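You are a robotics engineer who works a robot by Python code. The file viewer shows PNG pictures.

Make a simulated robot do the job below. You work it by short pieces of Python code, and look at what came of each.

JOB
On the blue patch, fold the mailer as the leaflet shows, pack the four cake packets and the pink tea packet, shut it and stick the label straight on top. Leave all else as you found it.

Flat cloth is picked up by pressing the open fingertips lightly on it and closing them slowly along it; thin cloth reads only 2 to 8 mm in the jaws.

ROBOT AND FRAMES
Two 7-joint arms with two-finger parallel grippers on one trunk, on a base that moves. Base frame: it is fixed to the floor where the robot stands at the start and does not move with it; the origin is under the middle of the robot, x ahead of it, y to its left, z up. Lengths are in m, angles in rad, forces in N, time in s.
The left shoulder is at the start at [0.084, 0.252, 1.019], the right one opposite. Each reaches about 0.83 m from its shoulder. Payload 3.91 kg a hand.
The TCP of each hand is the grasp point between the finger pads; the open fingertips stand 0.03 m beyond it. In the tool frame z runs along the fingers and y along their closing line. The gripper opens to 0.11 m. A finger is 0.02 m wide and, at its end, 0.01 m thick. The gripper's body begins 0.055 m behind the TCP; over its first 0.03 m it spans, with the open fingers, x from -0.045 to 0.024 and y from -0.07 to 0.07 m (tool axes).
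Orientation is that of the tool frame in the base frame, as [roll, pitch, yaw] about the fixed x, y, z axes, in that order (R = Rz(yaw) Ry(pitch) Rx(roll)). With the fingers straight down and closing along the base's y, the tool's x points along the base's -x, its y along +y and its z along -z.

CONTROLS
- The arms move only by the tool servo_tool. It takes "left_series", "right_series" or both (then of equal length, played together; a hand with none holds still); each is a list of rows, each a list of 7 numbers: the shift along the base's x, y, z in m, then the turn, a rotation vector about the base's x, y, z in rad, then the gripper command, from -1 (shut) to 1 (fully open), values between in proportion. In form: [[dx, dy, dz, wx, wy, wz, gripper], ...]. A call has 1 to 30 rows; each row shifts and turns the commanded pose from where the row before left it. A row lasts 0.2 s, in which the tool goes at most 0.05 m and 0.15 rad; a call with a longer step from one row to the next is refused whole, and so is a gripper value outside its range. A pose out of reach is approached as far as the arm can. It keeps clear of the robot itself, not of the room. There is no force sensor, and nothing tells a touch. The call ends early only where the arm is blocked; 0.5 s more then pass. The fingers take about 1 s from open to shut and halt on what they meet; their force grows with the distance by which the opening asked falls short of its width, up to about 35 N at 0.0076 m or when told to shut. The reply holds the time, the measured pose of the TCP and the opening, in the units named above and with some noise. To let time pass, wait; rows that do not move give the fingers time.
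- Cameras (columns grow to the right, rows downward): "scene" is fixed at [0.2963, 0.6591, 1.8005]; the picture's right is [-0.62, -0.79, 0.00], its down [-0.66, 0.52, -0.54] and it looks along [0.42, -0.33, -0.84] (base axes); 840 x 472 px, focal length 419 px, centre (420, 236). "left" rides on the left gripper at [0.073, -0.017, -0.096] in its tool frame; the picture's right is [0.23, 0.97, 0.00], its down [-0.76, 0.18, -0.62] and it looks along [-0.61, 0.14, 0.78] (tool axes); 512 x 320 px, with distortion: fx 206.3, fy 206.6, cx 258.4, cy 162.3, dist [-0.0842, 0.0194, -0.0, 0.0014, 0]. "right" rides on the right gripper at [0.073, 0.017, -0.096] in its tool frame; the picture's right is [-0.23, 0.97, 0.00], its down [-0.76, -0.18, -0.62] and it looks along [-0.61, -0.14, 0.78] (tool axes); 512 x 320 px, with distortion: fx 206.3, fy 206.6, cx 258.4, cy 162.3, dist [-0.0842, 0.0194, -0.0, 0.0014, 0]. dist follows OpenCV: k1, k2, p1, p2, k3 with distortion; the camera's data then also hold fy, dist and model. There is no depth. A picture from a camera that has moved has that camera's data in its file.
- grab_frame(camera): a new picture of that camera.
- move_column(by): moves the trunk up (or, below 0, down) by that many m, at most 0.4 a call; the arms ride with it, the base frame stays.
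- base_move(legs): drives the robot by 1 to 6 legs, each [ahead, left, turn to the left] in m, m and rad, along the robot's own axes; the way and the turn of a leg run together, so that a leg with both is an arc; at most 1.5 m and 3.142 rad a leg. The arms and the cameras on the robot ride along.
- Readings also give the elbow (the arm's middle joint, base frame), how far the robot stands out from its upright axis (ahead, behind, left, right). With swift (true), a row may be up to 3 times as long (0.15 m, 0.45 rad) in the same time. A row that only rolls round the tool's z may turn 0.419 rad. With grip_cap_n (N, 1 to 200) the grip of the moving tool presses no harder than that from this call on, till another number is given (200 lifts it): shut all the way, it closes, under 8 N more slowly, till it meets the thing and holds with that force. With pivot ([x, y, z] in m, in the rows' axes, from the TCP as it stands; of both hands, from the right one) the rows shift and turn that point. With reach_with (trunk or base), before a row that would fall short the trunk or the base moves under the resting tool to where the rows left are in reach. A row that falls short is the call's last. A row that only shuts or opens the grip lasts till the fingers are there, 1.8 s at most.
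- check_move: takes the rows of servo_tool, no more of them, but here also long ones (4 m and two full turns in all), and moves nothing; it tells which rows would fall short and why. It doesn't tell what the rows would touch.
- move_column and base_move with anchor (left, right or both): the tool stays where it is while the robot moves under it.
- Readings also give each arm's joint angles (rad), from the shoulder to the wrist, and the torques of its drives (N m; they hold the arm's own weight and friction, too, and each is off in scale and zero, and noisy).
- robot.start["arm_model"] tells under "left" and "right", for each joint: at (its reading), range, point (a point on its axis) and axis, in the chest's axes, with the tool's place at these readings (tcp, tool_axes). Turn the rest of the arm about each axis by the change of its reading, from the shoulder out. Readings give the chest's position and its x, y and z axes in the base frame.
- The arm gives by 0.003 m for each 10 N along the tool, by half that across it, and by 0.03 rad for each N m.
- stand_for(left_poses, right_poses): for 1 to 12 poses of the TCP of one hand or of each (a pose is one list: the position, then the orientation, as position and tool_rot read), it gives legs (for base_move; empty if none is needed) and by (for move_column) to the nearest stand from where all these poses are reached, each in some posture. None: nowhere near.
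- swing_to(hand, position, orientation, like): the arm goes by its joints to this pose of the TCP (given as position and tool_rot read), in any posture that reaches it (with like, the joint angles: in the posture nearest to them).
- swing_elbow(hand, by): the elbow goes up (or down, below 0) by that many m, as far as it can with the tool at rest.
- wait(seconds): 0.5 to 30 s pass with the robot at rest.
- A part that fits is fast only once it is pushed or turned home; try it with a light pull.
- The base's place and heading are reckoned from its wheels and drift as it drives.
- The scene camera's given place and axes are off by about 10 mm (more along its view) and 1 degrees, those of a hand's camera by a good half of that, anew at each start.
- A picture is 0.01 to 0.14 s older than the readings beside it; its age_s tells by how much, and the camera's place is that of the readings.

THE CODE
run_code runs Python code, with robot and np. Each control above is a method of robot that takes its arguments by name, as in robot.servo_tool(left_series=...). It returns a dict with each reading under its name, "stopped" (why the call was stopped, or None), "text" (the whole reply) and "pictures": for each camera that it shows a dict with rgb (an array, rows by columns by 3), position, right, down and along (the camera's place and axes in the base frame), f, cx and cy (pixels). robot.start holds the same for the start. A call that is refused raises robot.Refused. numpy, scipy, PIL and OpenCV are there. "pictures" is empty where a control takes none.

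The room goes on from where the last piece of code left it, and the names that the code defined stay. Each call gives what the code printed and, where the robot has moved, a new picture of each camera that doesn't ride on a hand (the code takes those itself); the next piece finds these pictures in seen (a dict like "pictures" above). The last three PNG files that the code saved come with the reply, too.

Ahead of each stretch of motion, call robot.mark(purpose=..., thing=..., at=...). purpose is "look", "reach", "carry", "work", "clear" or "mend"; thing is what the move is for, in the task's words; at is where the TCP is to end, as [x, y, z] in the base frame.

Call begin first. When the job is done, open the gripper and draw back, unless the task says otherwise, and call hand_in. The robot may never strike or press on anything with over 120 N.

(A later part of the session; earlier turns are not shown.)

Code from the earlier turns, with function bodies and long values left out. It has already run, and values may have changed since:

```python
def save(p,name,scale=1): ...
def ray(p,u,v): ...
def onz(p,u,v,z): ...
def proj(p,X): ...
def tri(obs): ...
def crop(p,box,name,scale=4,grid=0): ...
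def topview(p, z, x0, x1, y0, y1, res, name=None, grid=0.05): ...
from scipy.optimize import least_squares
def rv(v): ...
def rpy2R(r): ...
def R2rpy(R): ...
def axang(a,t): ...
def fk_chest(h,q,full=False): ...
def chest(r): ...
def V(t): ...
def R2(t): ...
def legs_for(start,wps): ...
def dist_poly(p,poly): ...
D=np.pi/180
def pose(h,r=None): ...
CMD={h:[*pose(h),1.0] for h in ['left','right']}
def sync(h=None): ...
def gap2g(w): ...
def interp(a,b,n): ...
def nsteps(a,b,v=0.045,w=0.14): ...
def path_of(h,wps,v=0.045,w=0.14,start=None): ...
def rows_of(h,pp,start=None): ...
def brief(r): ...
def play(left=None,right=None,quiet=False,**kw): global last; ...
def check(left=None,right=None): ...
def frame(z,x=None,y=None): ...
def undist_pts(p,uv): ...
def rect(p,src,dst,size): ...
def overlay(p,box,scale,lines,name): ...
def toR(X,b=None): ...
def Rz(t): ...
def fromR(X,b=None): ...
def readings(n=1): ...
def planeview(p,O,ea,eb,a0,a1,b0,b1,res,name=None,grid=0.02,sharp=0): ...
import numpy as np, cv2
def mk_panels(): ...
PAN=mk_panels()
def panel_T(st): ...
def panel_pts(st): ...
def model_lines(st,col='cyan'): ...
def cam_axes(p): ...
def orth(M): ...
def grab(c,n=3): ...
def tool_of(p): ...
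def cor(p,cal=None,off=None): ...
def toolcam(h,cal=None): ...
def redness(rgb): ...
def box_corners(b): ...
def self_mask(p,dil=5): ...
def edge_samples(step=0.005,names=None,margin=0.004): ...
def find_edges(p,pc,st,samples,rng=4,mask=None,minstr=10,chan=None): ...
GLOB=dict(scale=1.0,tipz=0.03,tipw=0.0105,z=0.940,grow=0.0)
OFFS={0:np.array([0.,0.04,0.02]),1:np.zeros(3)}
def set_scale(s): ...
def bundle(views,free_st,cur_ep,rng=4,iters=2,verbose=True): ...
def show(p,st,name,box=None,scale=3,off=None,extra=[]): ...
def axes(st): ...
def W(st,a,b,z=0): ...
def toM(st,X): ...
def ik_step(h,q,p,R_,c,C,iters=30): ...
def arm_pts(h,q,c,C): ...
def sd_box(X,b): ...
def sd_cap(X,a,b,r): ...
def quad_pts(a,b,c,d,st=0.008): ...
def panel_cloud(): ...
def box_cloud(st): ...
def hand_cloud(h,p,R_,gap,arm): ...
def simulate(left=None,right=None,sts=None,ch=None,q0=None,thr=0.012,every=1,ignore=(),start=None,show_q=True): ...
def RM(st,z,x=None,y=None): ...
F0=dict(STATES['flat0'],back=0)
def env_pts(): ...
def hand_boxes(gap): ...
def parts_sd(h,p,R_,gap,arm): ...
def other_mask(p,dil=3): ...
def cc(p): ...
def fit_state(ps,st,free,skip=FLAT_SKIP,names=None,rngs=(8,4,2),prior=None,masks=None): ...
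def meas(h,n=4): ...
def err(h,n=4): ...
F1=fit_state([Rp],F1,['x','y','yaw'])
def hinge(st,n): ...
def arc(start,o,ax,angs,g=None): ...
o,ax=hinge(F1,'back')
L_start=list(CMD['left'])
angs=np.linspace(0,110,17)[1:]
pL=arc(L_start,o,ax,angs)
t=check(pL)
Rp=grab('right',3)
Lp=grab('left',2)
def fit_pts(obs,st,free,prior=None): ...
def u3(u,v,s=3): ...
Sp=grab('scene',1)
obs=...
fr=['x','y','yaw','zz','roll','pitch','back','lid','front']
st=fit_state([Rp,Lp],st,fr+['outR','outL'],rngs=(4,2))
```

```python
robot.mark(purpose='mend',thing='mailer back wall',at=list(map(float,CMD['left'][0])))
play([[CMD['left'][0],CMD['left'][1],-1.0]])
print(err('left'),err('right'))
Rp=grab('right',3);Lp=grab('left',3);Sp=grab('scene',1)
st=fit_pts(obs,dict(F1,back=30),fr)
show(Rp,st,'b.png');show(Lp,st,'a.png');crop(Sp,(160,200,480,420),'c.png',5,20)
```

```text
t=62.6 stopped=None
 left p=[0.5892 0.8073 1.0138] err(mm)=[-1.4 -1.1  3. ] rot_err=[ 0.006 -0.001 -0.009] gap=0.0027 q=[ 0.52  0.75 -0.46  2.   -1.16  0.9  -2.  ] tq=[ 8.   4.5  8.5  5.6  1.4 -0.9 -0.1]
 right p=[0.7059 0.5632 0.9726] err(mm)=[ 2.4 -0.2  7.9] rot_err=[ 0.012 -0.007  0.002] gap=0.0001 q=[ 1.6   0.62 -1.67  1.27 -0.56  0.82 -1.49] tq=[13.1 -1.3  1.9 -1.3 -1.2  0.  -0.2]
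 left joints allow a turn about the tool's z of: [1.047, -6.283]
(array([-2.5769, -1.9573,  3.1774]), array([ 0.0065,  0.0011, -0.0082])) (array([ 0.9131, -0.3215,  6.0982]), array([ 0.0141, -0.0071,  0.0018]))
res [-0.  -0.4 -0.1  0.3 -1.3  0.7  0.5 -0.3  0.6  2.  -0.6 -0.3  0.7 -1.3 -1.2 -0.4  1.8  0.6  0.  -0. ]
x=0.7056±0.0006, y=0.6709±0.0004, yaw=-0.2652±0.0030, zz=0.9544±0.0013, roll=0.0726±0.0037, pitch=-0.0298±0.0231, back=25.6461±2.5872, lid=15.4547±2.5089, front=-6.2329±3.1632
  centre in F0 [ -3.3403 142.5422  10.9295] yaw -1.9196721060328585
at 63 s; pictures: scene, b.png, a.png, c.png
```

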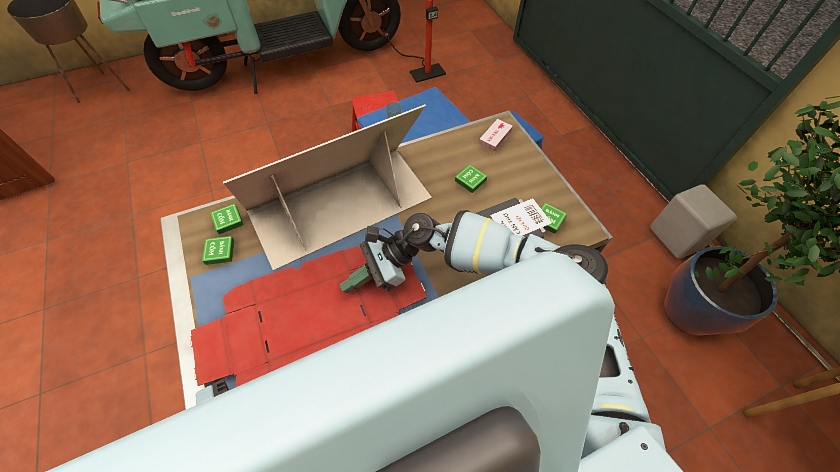

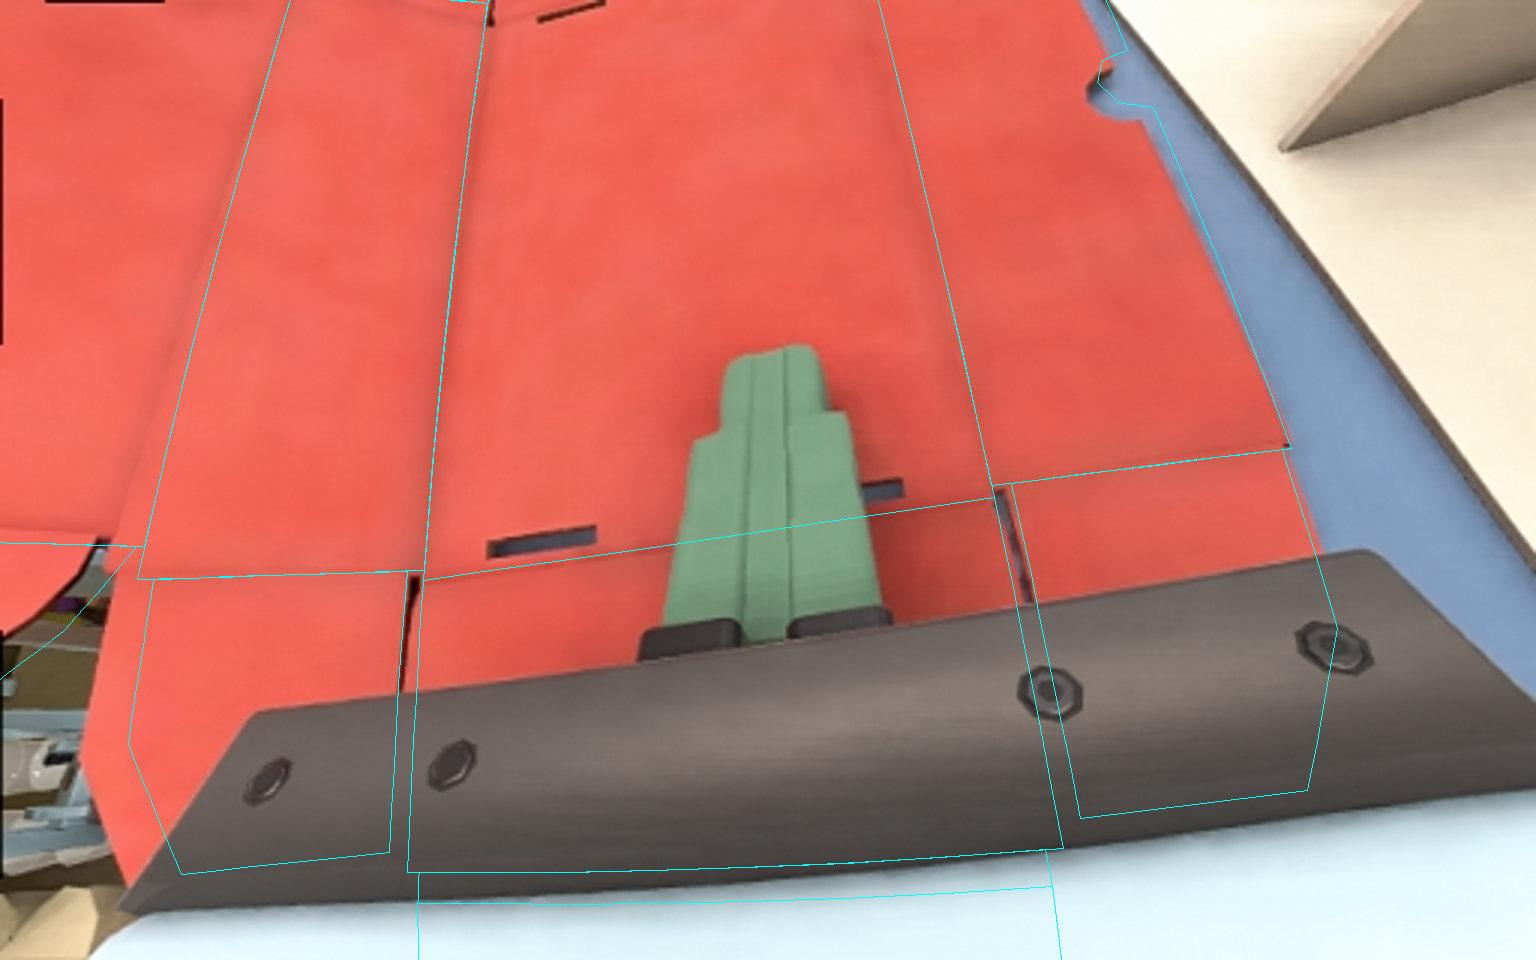

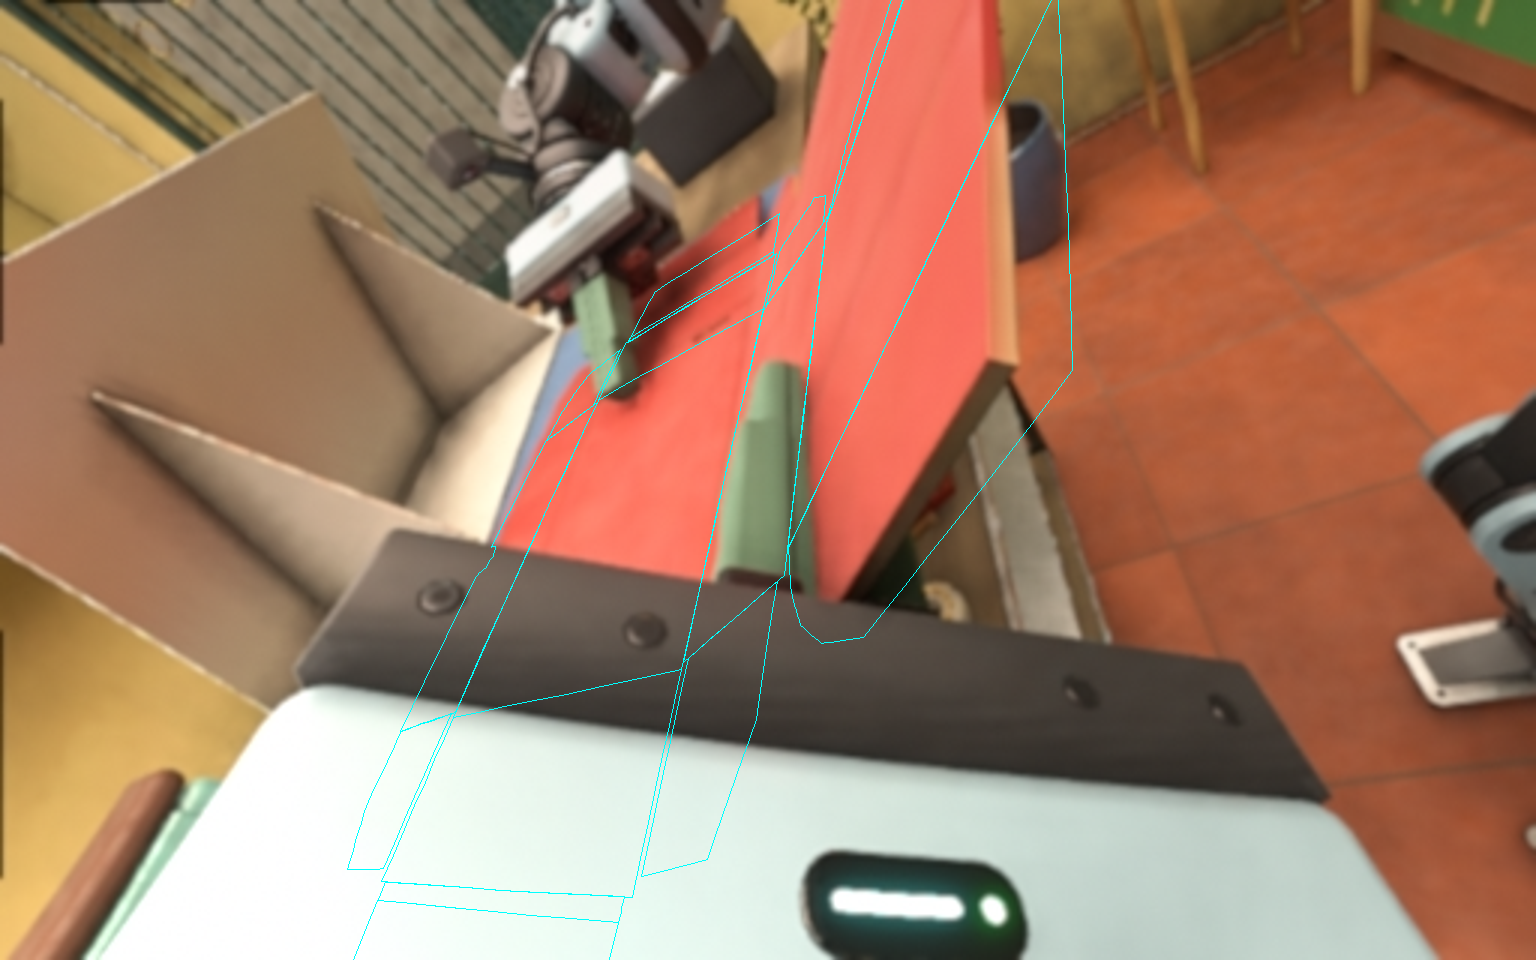

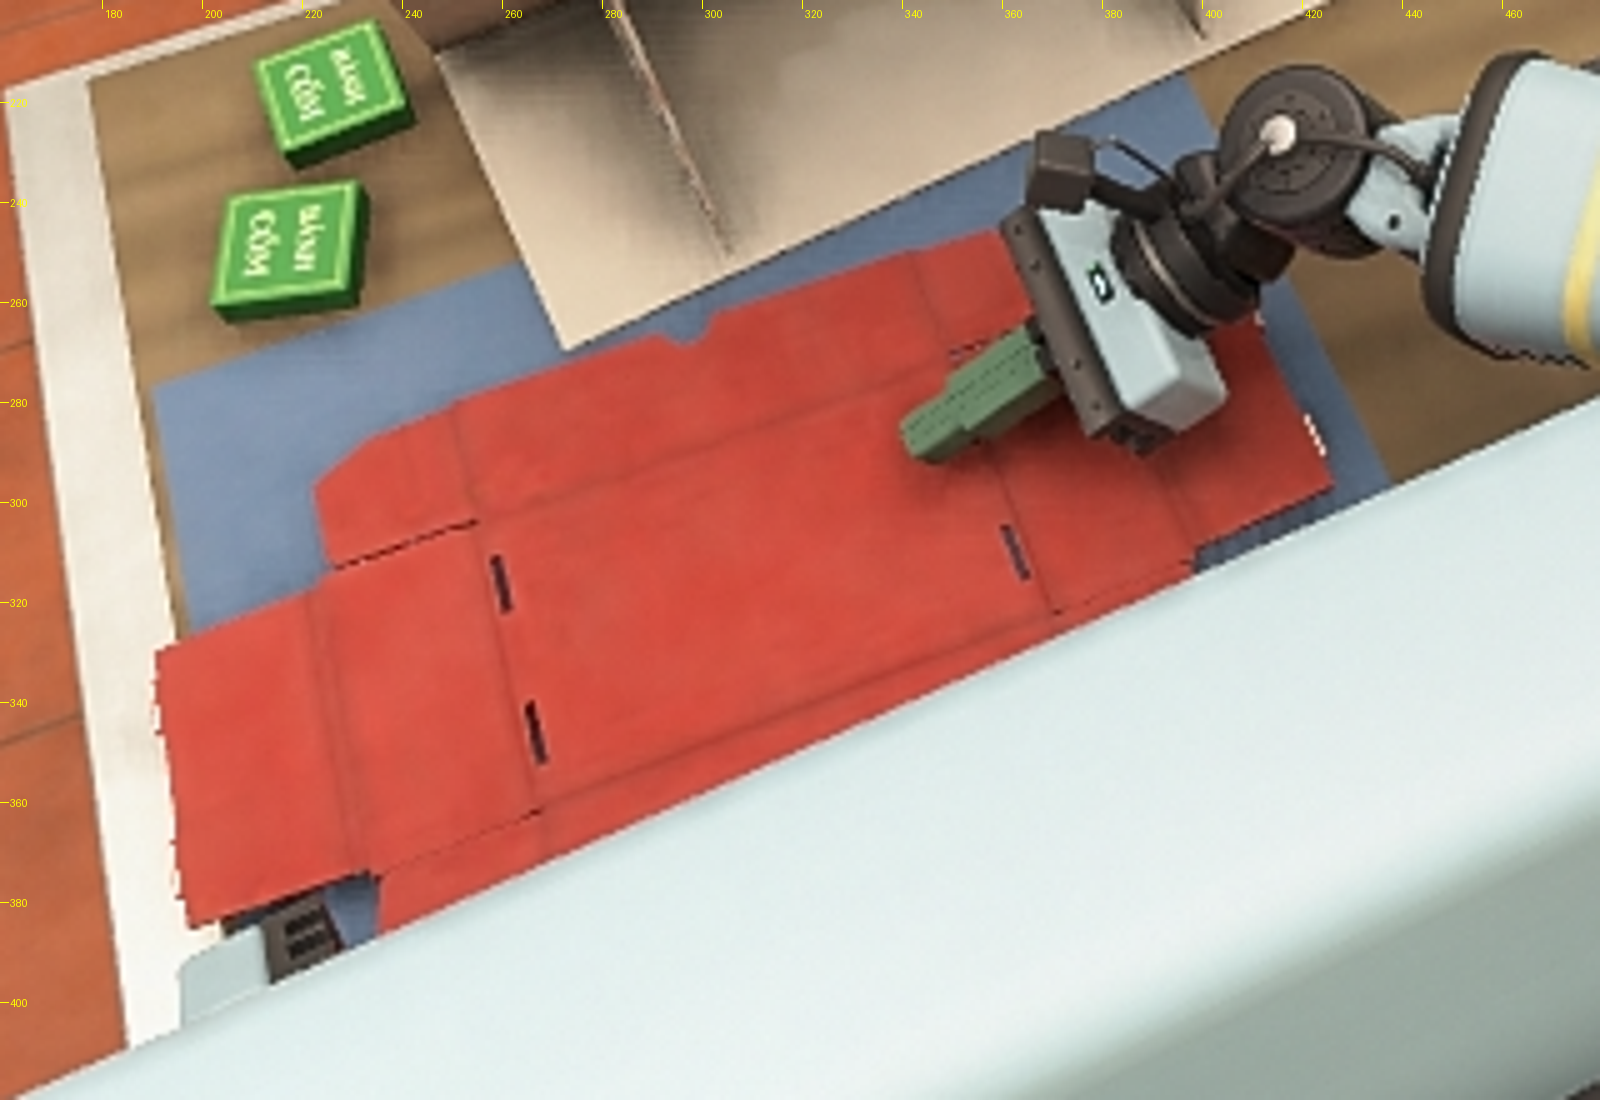

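```python
s5=lambda u,v:(160+u/5-0.5,200+v/5-0.5)
obs=[(Rp,'base',(-69,-108),u3(414,577)),(Rp,'base',(69,-108),u3(999,489)),(Rp,'back',(-132.5,-106.5),u3(105,572)),(Rp,'front',(131,-106.5),u3(1288,445)),(Rp,'front',(131,-11),u3(1143,122)),(Rp,'front',(131,11),u3(1113,66)),(Rp,'btR',(-127.5,-143),u3(82,762)),(Rp,'base',(-69,108),u3(490,25)),
(Sp,'inL',(61.5,243),s5(157,651)),(Sp,'inL',(-61.5,243),s5(190,928)),(Sp,'inR',(-61.5,-243),s5(1333,485)),(Sp,'ftL',(113,170),s5(314,486)),(Sp,'base',(69,108),s5(478,521)),(Sp,'base',(-69,108),s5(540,811)),(Sp,'base',(-69,-108),s5(1055,613)),
(Lp,'earL',(-238,154),u3(1002,363)),(Lp,'earL',(-257,98.5),u3(994,103)),(Lp,'inR',(-61.5,-243),u3(757,197))]
fr=['x','y','yaw','zz','roll','pitch','back','lid','front','outR']
st=fit_pts(obs,dict(F1,back=35),fr,prior={'front':2,'outR':3})
show(Rp,st,'b.png');show(Lp,st,'a.png')
T=panel_T(dict(st,z=st['zz']));pl_,Rl_=tool_of(Lp)
print('TCP in lid frame',(T['lid'][0].T@(pl_-T['lid'][1]))*1000,'\n',T['lid'][0].T@Rl_)
print([np.round(toM(F1,v)*1000,1) for v in panel_pts(dict(st,z=st['zz']))['base']])
```

```text
res [  2.    1.6   0.3   1.8  -1.2   0.6   0.5  -1.   -0.4   0.2   0.7   1.1   0.3  -2.6   0.2   0.3  -1.3  -0.5  -0.8  -0.2   0.3  -0.5  -0.3  -0.2
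  -0.5  -0.2   0.3  -0.   -0.6   0.7   1.    0.6  -1.  -44.8   1.2  -0.1]
x=0.7050±0.0005, y=0.6711±0.0004, yaw=-0.2445±0.0024, zz=0.9479±0.0009, roll=0.0299±0.0031, pitch=0.0230±0.0121, back=31.9966±2.4082, lid=8.5295±3.1842, front=0.0317±1.7392, outR=4.4126±1.1777
  centre in F0 [ -3.986  142.5409   4.4119] yaw -0.7311768161111356
TCP in lid frame [-167.0641  104.9149    1.4377] 
 [[-0.9806  0.0075  0.1957]
 [-0.1959 -0.0202 -0.9804]
 [-0.0034 -0.9998  0.0213]]
[array([ 69.4, 104.6,   7.1]), array([  66.9, -109.8,    0.7]), array([ -66.8, -108.3,    3.7]), array([-64.3, 106.1,  10.1])]
at 63 s; pictures: b.png, a.png
```

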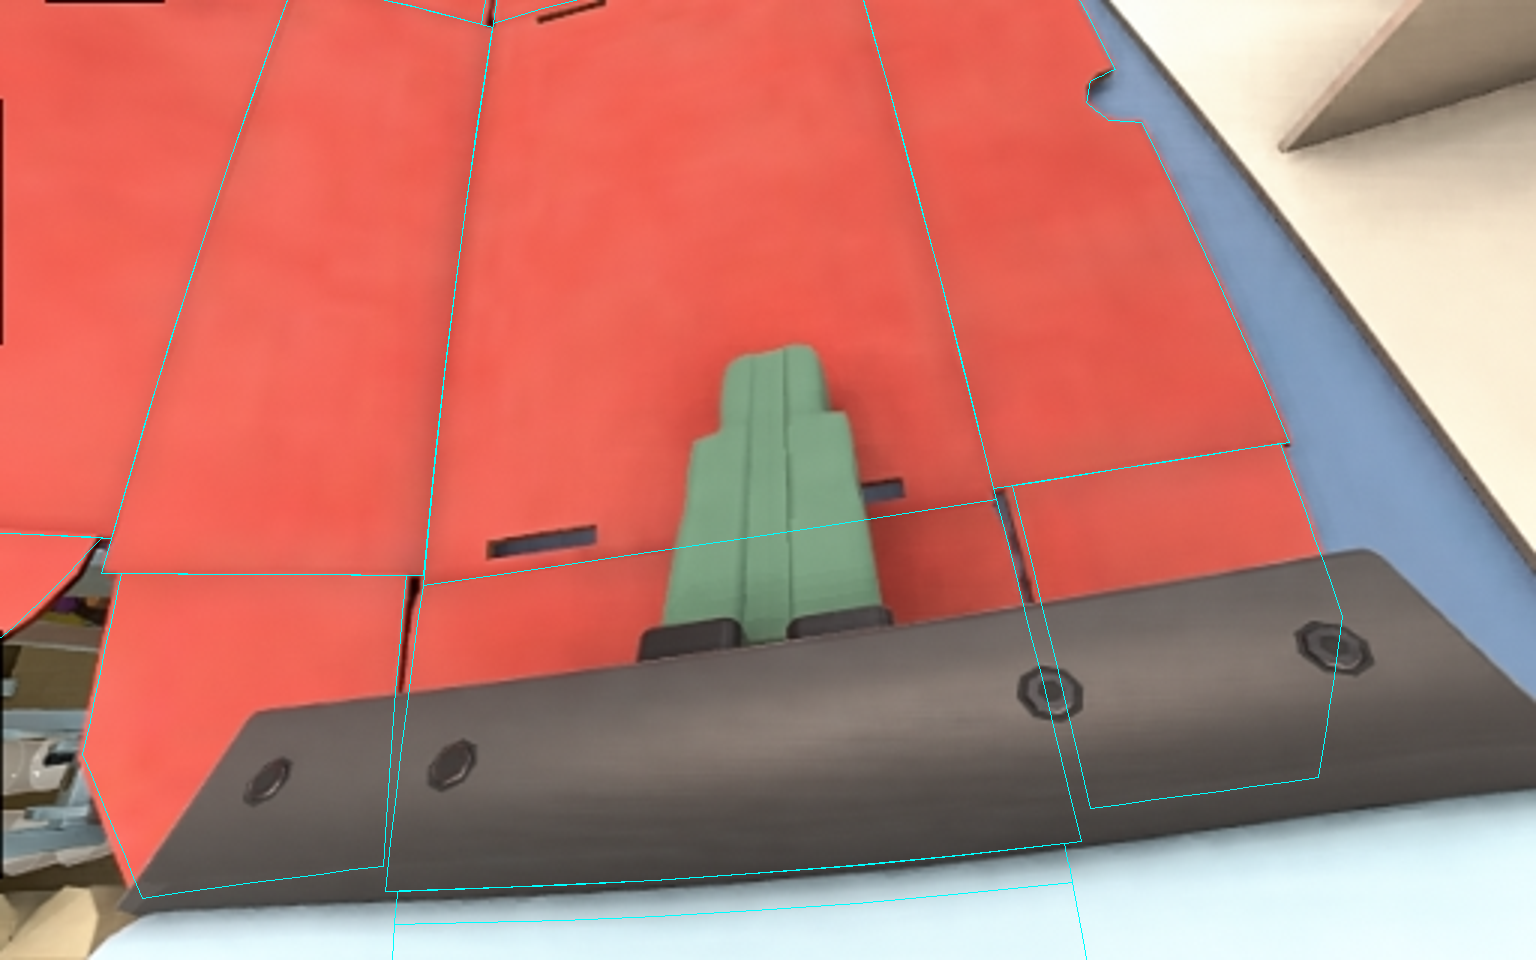

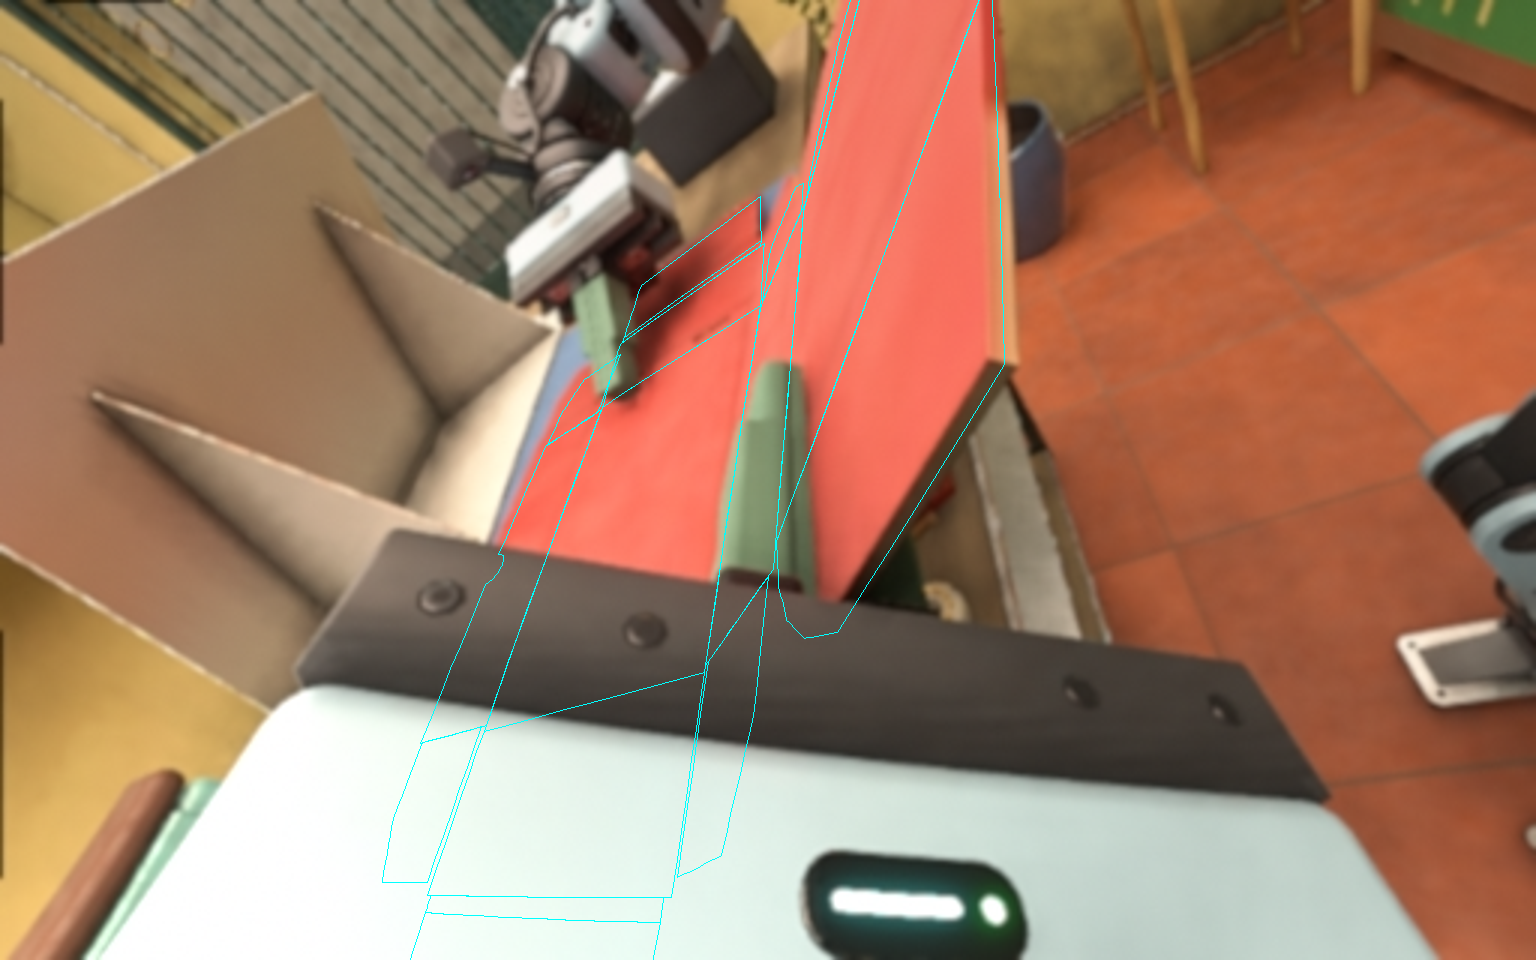

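```python
def rel_to(st,n,p,R_):
    T=panel_T(dict(st,z=st['zz']))[n];return T[0].T@(p-T[1]),T[0].T@R_
def hand_on(st,n,rel,g):
    T=panel_T(dict(st,z=st['zz']))[n];return [T[0]@rel[0]+T[1],T[0]@rel[1],g]
relL=rel_to(st,'lid',pl_,Rl_)
relL=(np.array([relL[0][0],relL[0][1],0.0]),frame([0.1957,-0.9804,0],y=[0,0,-1]))
F2=dict(x=0.7050,y=0.6715,yaw=-0.240,zz=GLOB['z'])
eL=pl_-CMD['left'][0]
sts=[dict(F2,back=b,lid=l) for b,l in zip([41,48,55,62,69,76,83],[6,5,4,3,2,1,0])]
pL=[hand_on(s,'lid',relL,-1) for s in sts]
for q in pL: q[0]=q[0]-0.6*eL
print(np.round(rows_of('left',pL),4))
simulate(pL,None,sts,thr=0.005)
robot.mark(purpose='work',thing='mailer back wall',at=list(map(float,pL[-1][0])))
play(pL)
print(err('left'),err('right'))
Rp=grab('right',3);Lp=grab('left',3);Sp=grab('scene',1)
st=sts[-1]
show(Rp,st,'b.png');show(Lp,st,'a.png');show(Sp,st,'c.png',box=(160,200,480,420),scale=5,off=OFFS[0])
```

```text
[[ 0.0051 -0.0006  0.0003  0.0146  0.0997 -0.0164 -1.    ]
 [ 0.0081 -0.002   0.008   0.0249  0.1017  0.     -1.    ]
 [ 0.009  -0.0022  0.007   0.0249  0.1017  0.     -1.    ]
 [ 0.0097 -0.0024  0.0059  0.0249  0.1017  0.     -1.    ]
 [ 0.0103 -0.0025  0.0047  0.0249  0.1017  0.     -1.    ]
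 [ 0.0108 -0.0026  0.0034  0.0249  0.1017 -0.     -1.    ]
 [ 0.0111 -0.0027  0.0021  0.0249  0.1017 -0.     -1.    ]]
   ('left', 'body', 'earL') 4.2 mm @6
   ('left', 'fingers', 'earL') -1.0 mm @6
   ('left', 'fingers', 'lid') -1.0 mm @6
   ('right', 'fingers', 'base') -1.4 mm @0
   ('right', 'fingers', 'table') 0.3 mm @0
left q end [ 0.89  0.71 -0.64  1.71 -1.02  1.08 -1.3 ] margin [1.71 1.11 1.93 0.55 1.74 0.93 1.08] elbow [-0.353  0.577  0.08 ]
t=64.4 stopped=None
 left p=[0.6535 0.7954 1.0431] err(mm)=[-1.1  2.   1.1] rot_err=[ 0.002 -0.004 -0.01 ] gap=0.0023 q=[ 0.89  0.71 -0.63  1.72 -1.02  1.09 -1.3 ] tq=[11.4  3.5  9.   4.3  1.1 -0.9  0. ]
 right p=[0.7044 0.5633 0.9696] err(mm)=[ 0.9 -0.1  4.9] rot_err=[ 0.011 -0.006  0.003] gap=0.0001 q=[ 1.6   0.62 -1.67  1.27 -0.56  0.82 -1.49] tq=[14.2 -1.   2.5 -1.3 -0.9 -0.  -0.2]
 left joints allow a turn about the tool's z of: [1.745, -5.585]
(array([-1.5361,  0.6772,  0.4149]), array([ 0.0028, -0.0044, -0.01  ])) (array([0.05  , 1.8678, 5.3264]), array([ 0.0104, -0.004 ,  0.002 ]))
at 64 s; pictures: scene, b.png, a.png, c.png
```

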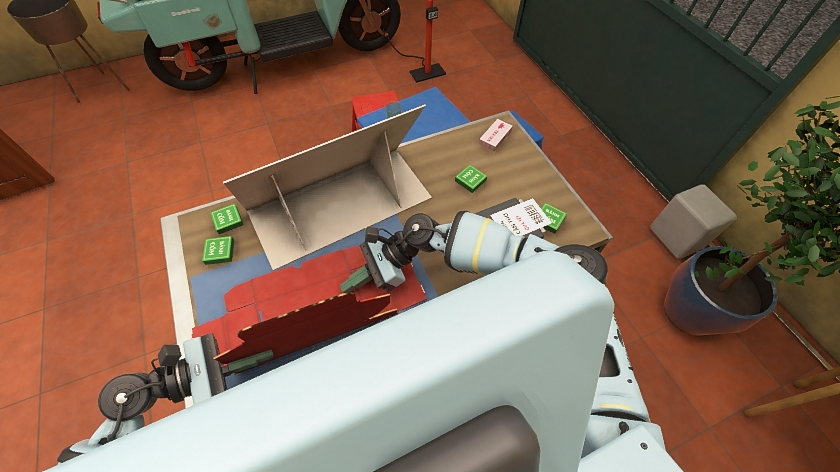

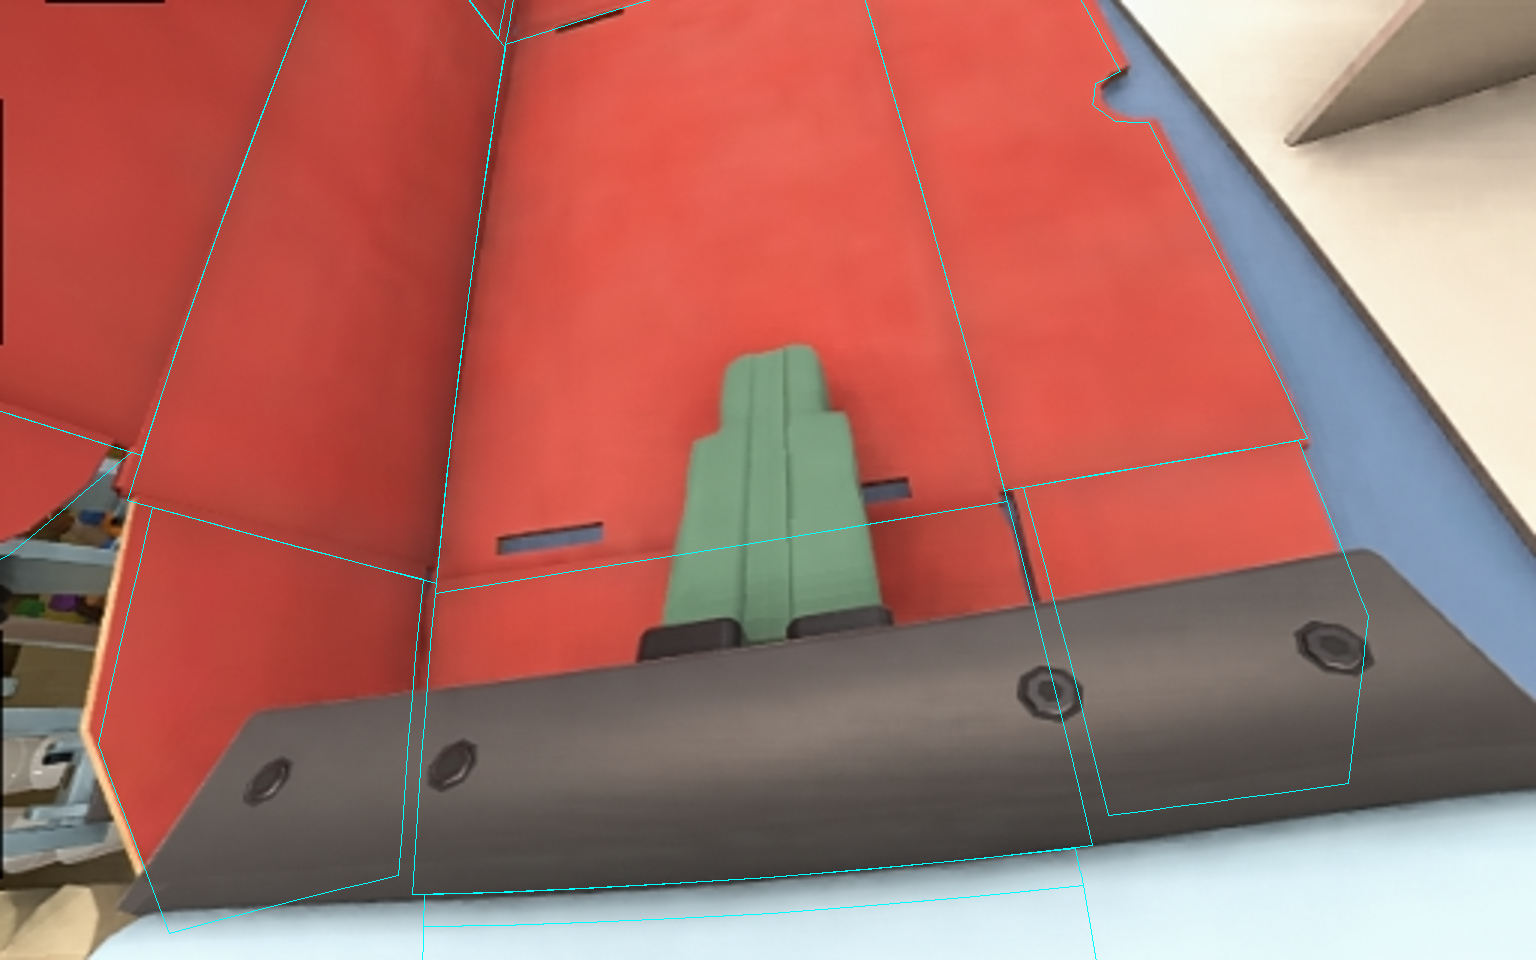

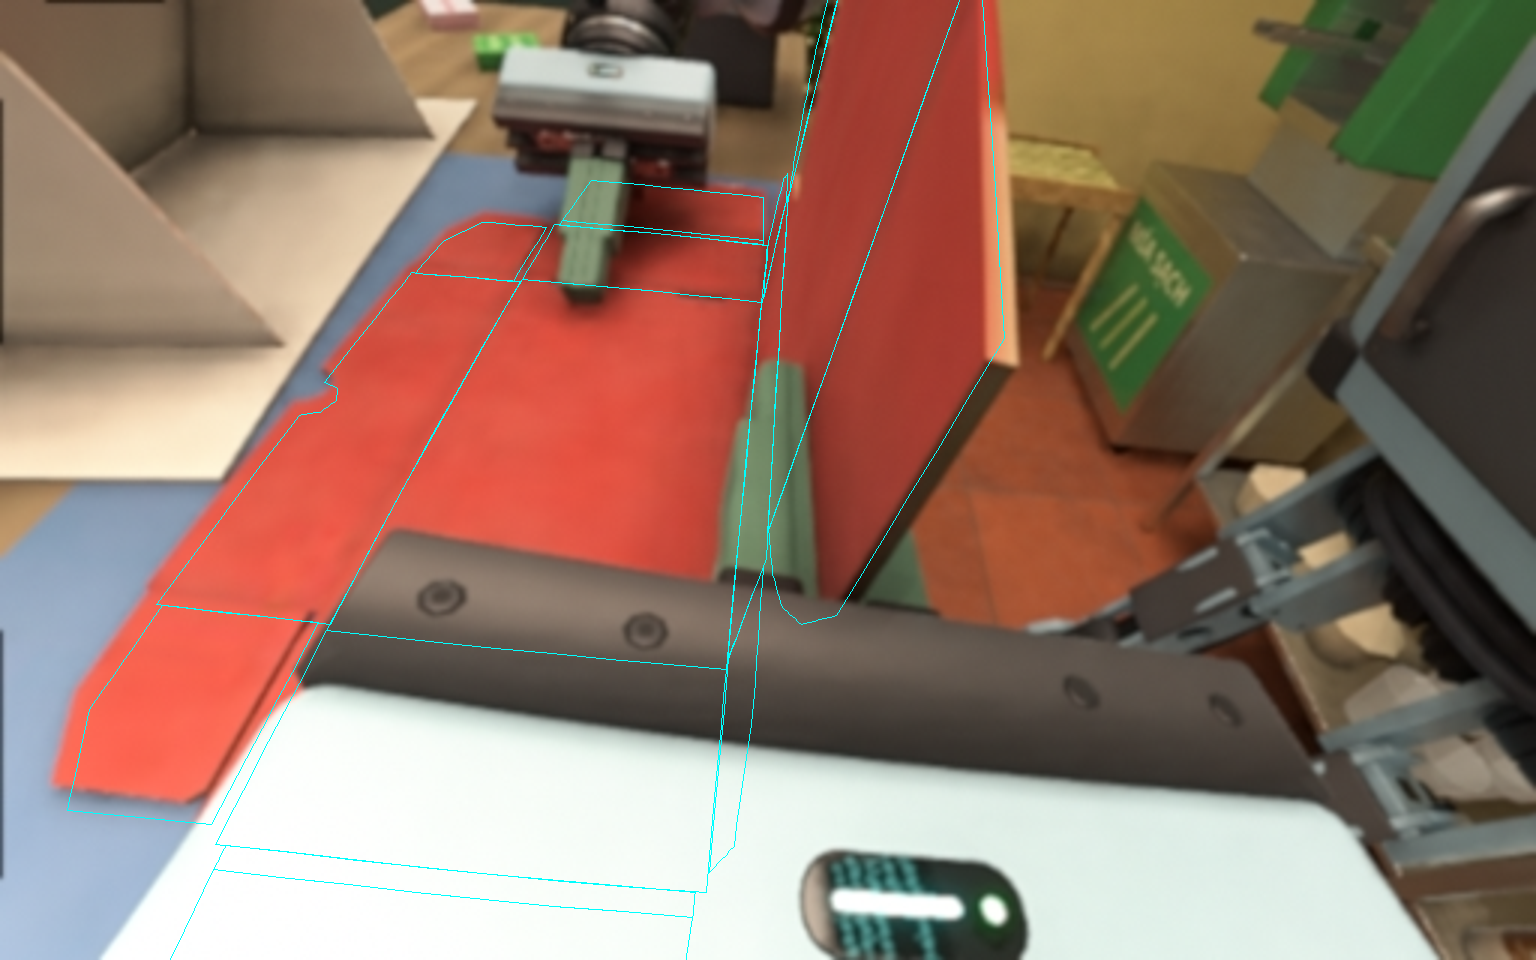

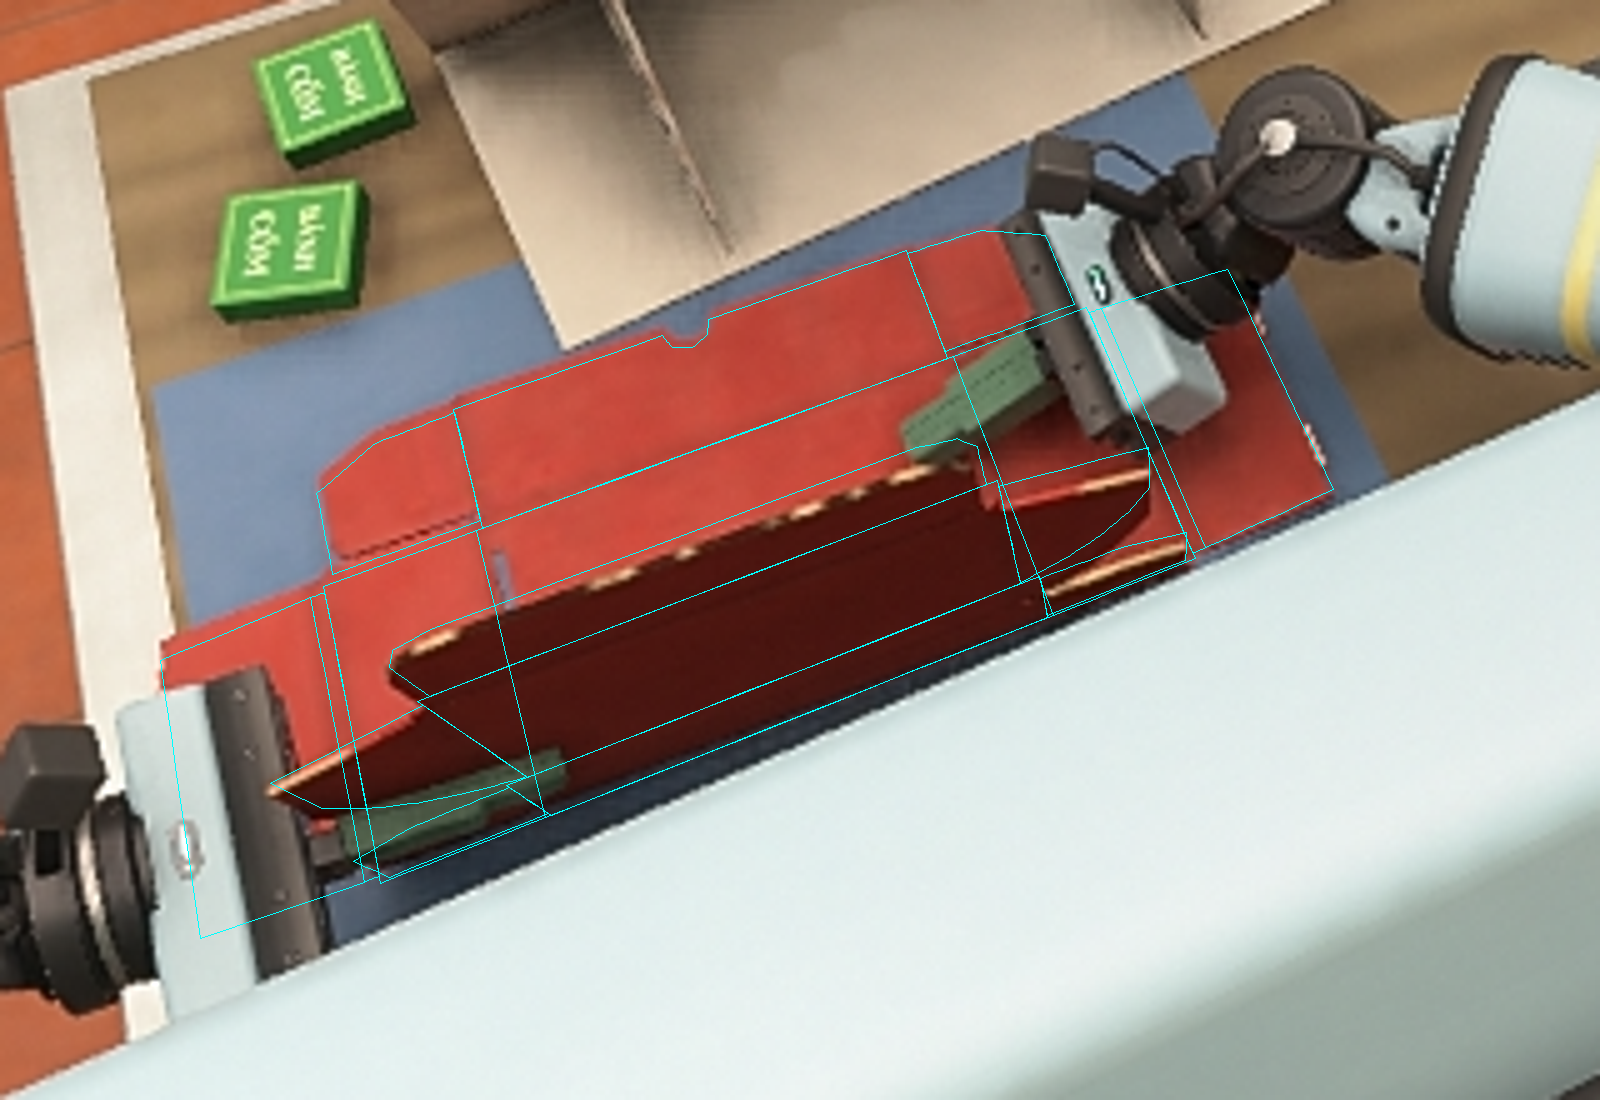

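```python
st=fit_state([Rp,Lp],st,['x','y','yaw','back','lid'],names=['front','ftL','ftR','btR','earR','inR'],rngs=(6,3,2),prior={'lid':3})
F2=dict(st,back=0,lid=0)
o,ax=hinge(F2,'back')
angs=np.linspace(0,111-st['back'],6)[1:]
pL=arc(CMD['left'],o,ax,angs)
simulate(pL,None,[dict(st,back=st['back']+a) for a in angs],thr=0.008)
robot.mark(purpose='work',thing='mailer back wall',at=list(map(float,pL[-1][0])))
play(pL)
Rp=grab('right',2);Lp=grab('left',2)
st1=fit_state([Rp,Lp],dict(st,back=111),['x','y','yaw','back','lid'],names=['front','ftL','ftR','btR','earR','inR'],rngs=(8,4,2),prior={'lid':3})
show(Rp,st1,'a.png')
play([[CMD['left'][0],CMD['left'][1],1.0]])
Rp=grab('right',3);Lp=grab('left',3)
show(Rp,dict(st1,back=90,lid=0),'b.png');show(Lp,dict(st1,back=90,lid=0),'c.png')
```

```text
fit [(39, 0.11), (27, 0.59)] x=0.7076±0.0002, y=0.6733±0.0005, yaw=-0.2617±0.0024, back=79.7864±0.6024, lid=1.3276±1.8883
  centre in F0 [ -1.9807 145.3472   0.    ] yaw -1.7150459783151981
   ('left', 'body', 'earL') -0.0 mm @0
   ('left', 'fingers', 'earL') -1.6 mm @1
   ('left', 'fingers', 'lid') -2.0 mm @1
   ('right', 'body', 'btR') 4.9 mm @4
   ('right', 'fingers', 'base') -2.4 mm @0
   ('right', 'fingers', 'outR') 7.4 mm @0
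   ('right', 'fingers', 'table') 0.3 mm @0
left q end [ 1.1   0.58 -0.76  1.35 -0.92  1.27 -0.92] margin [1.87 0.99 1.8  0.86 1.86 0.74 1.79] elbow [-0.299  0.542  0.101]
t=65.8 stopped=None
 left p=[0.7051 0.7806 1.0392] err(mm)=[-0.5  0.9  3.4] rot_err=[-0.003 -0.004 -0.009] gap=0.0023 q=[ 1.1   0.58 -0.76  1.35 -0.92  1.28 -0.92] tq=[11.   2.8  6.1  3.9  0.2 -0.5 -0.1]
 right p=[0.7042 0.5634 0.9696] err(mm)=[0.7 0.  4.9] rot_err=[ 0.012 -0.006 -0.   ] gap=0.0001 q=[ 1.6   0.62 -1.67  1.27 -0.56  0.82 -1.49] tq=[14.8 -0.4  2.6 -1.2 -0.9 -0.1 -0.2]
 left joints allow a turn about the tool's z of: [2.094, -4.887]
fit [(35, 0.23), (38, 0.49)] x=0.7087±0.0008, y=0.6756±0.0028, yaw=-0.2675±0.0016, back=112.6276±2.6068, lid=1.0513±2.8028
  centre in F0 [ -1.4112 147.7686   0.    ] yaw -2.0494419702703017
t=67.6 stopped=None
 left p=[0.7053 0.7808 1.0357] err(mm)=[-0.3  1.1 -0.1] rot_err=[-0.005 -0.006 -0.001] gap=0.1099 q=[ 1.09  0.58 -0.75  1.36 -0.92  1.27 -0.92] tq=[12.2  2.6  8.3  3.9  1.2 -0.2 -0.1]
 right p=[0.7044 0.5633 0.9696] err(mm)=[ 0.9 -0.1  4.9] rot_err=[ 0.011 -0.006  0.004] gap=0.0001 q=[ 1.6   0.62 -1.67  1.27 -0.56  0.82 -1.49] tq=[14.2 -1.1  2.7 -1.6 -0.8 -0.1 -0.2]
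 left joints allow a turn about the tool's z of: [2.094, -4.887]
at 68 s; pictures: scene, a.png, b.png, c.png
```

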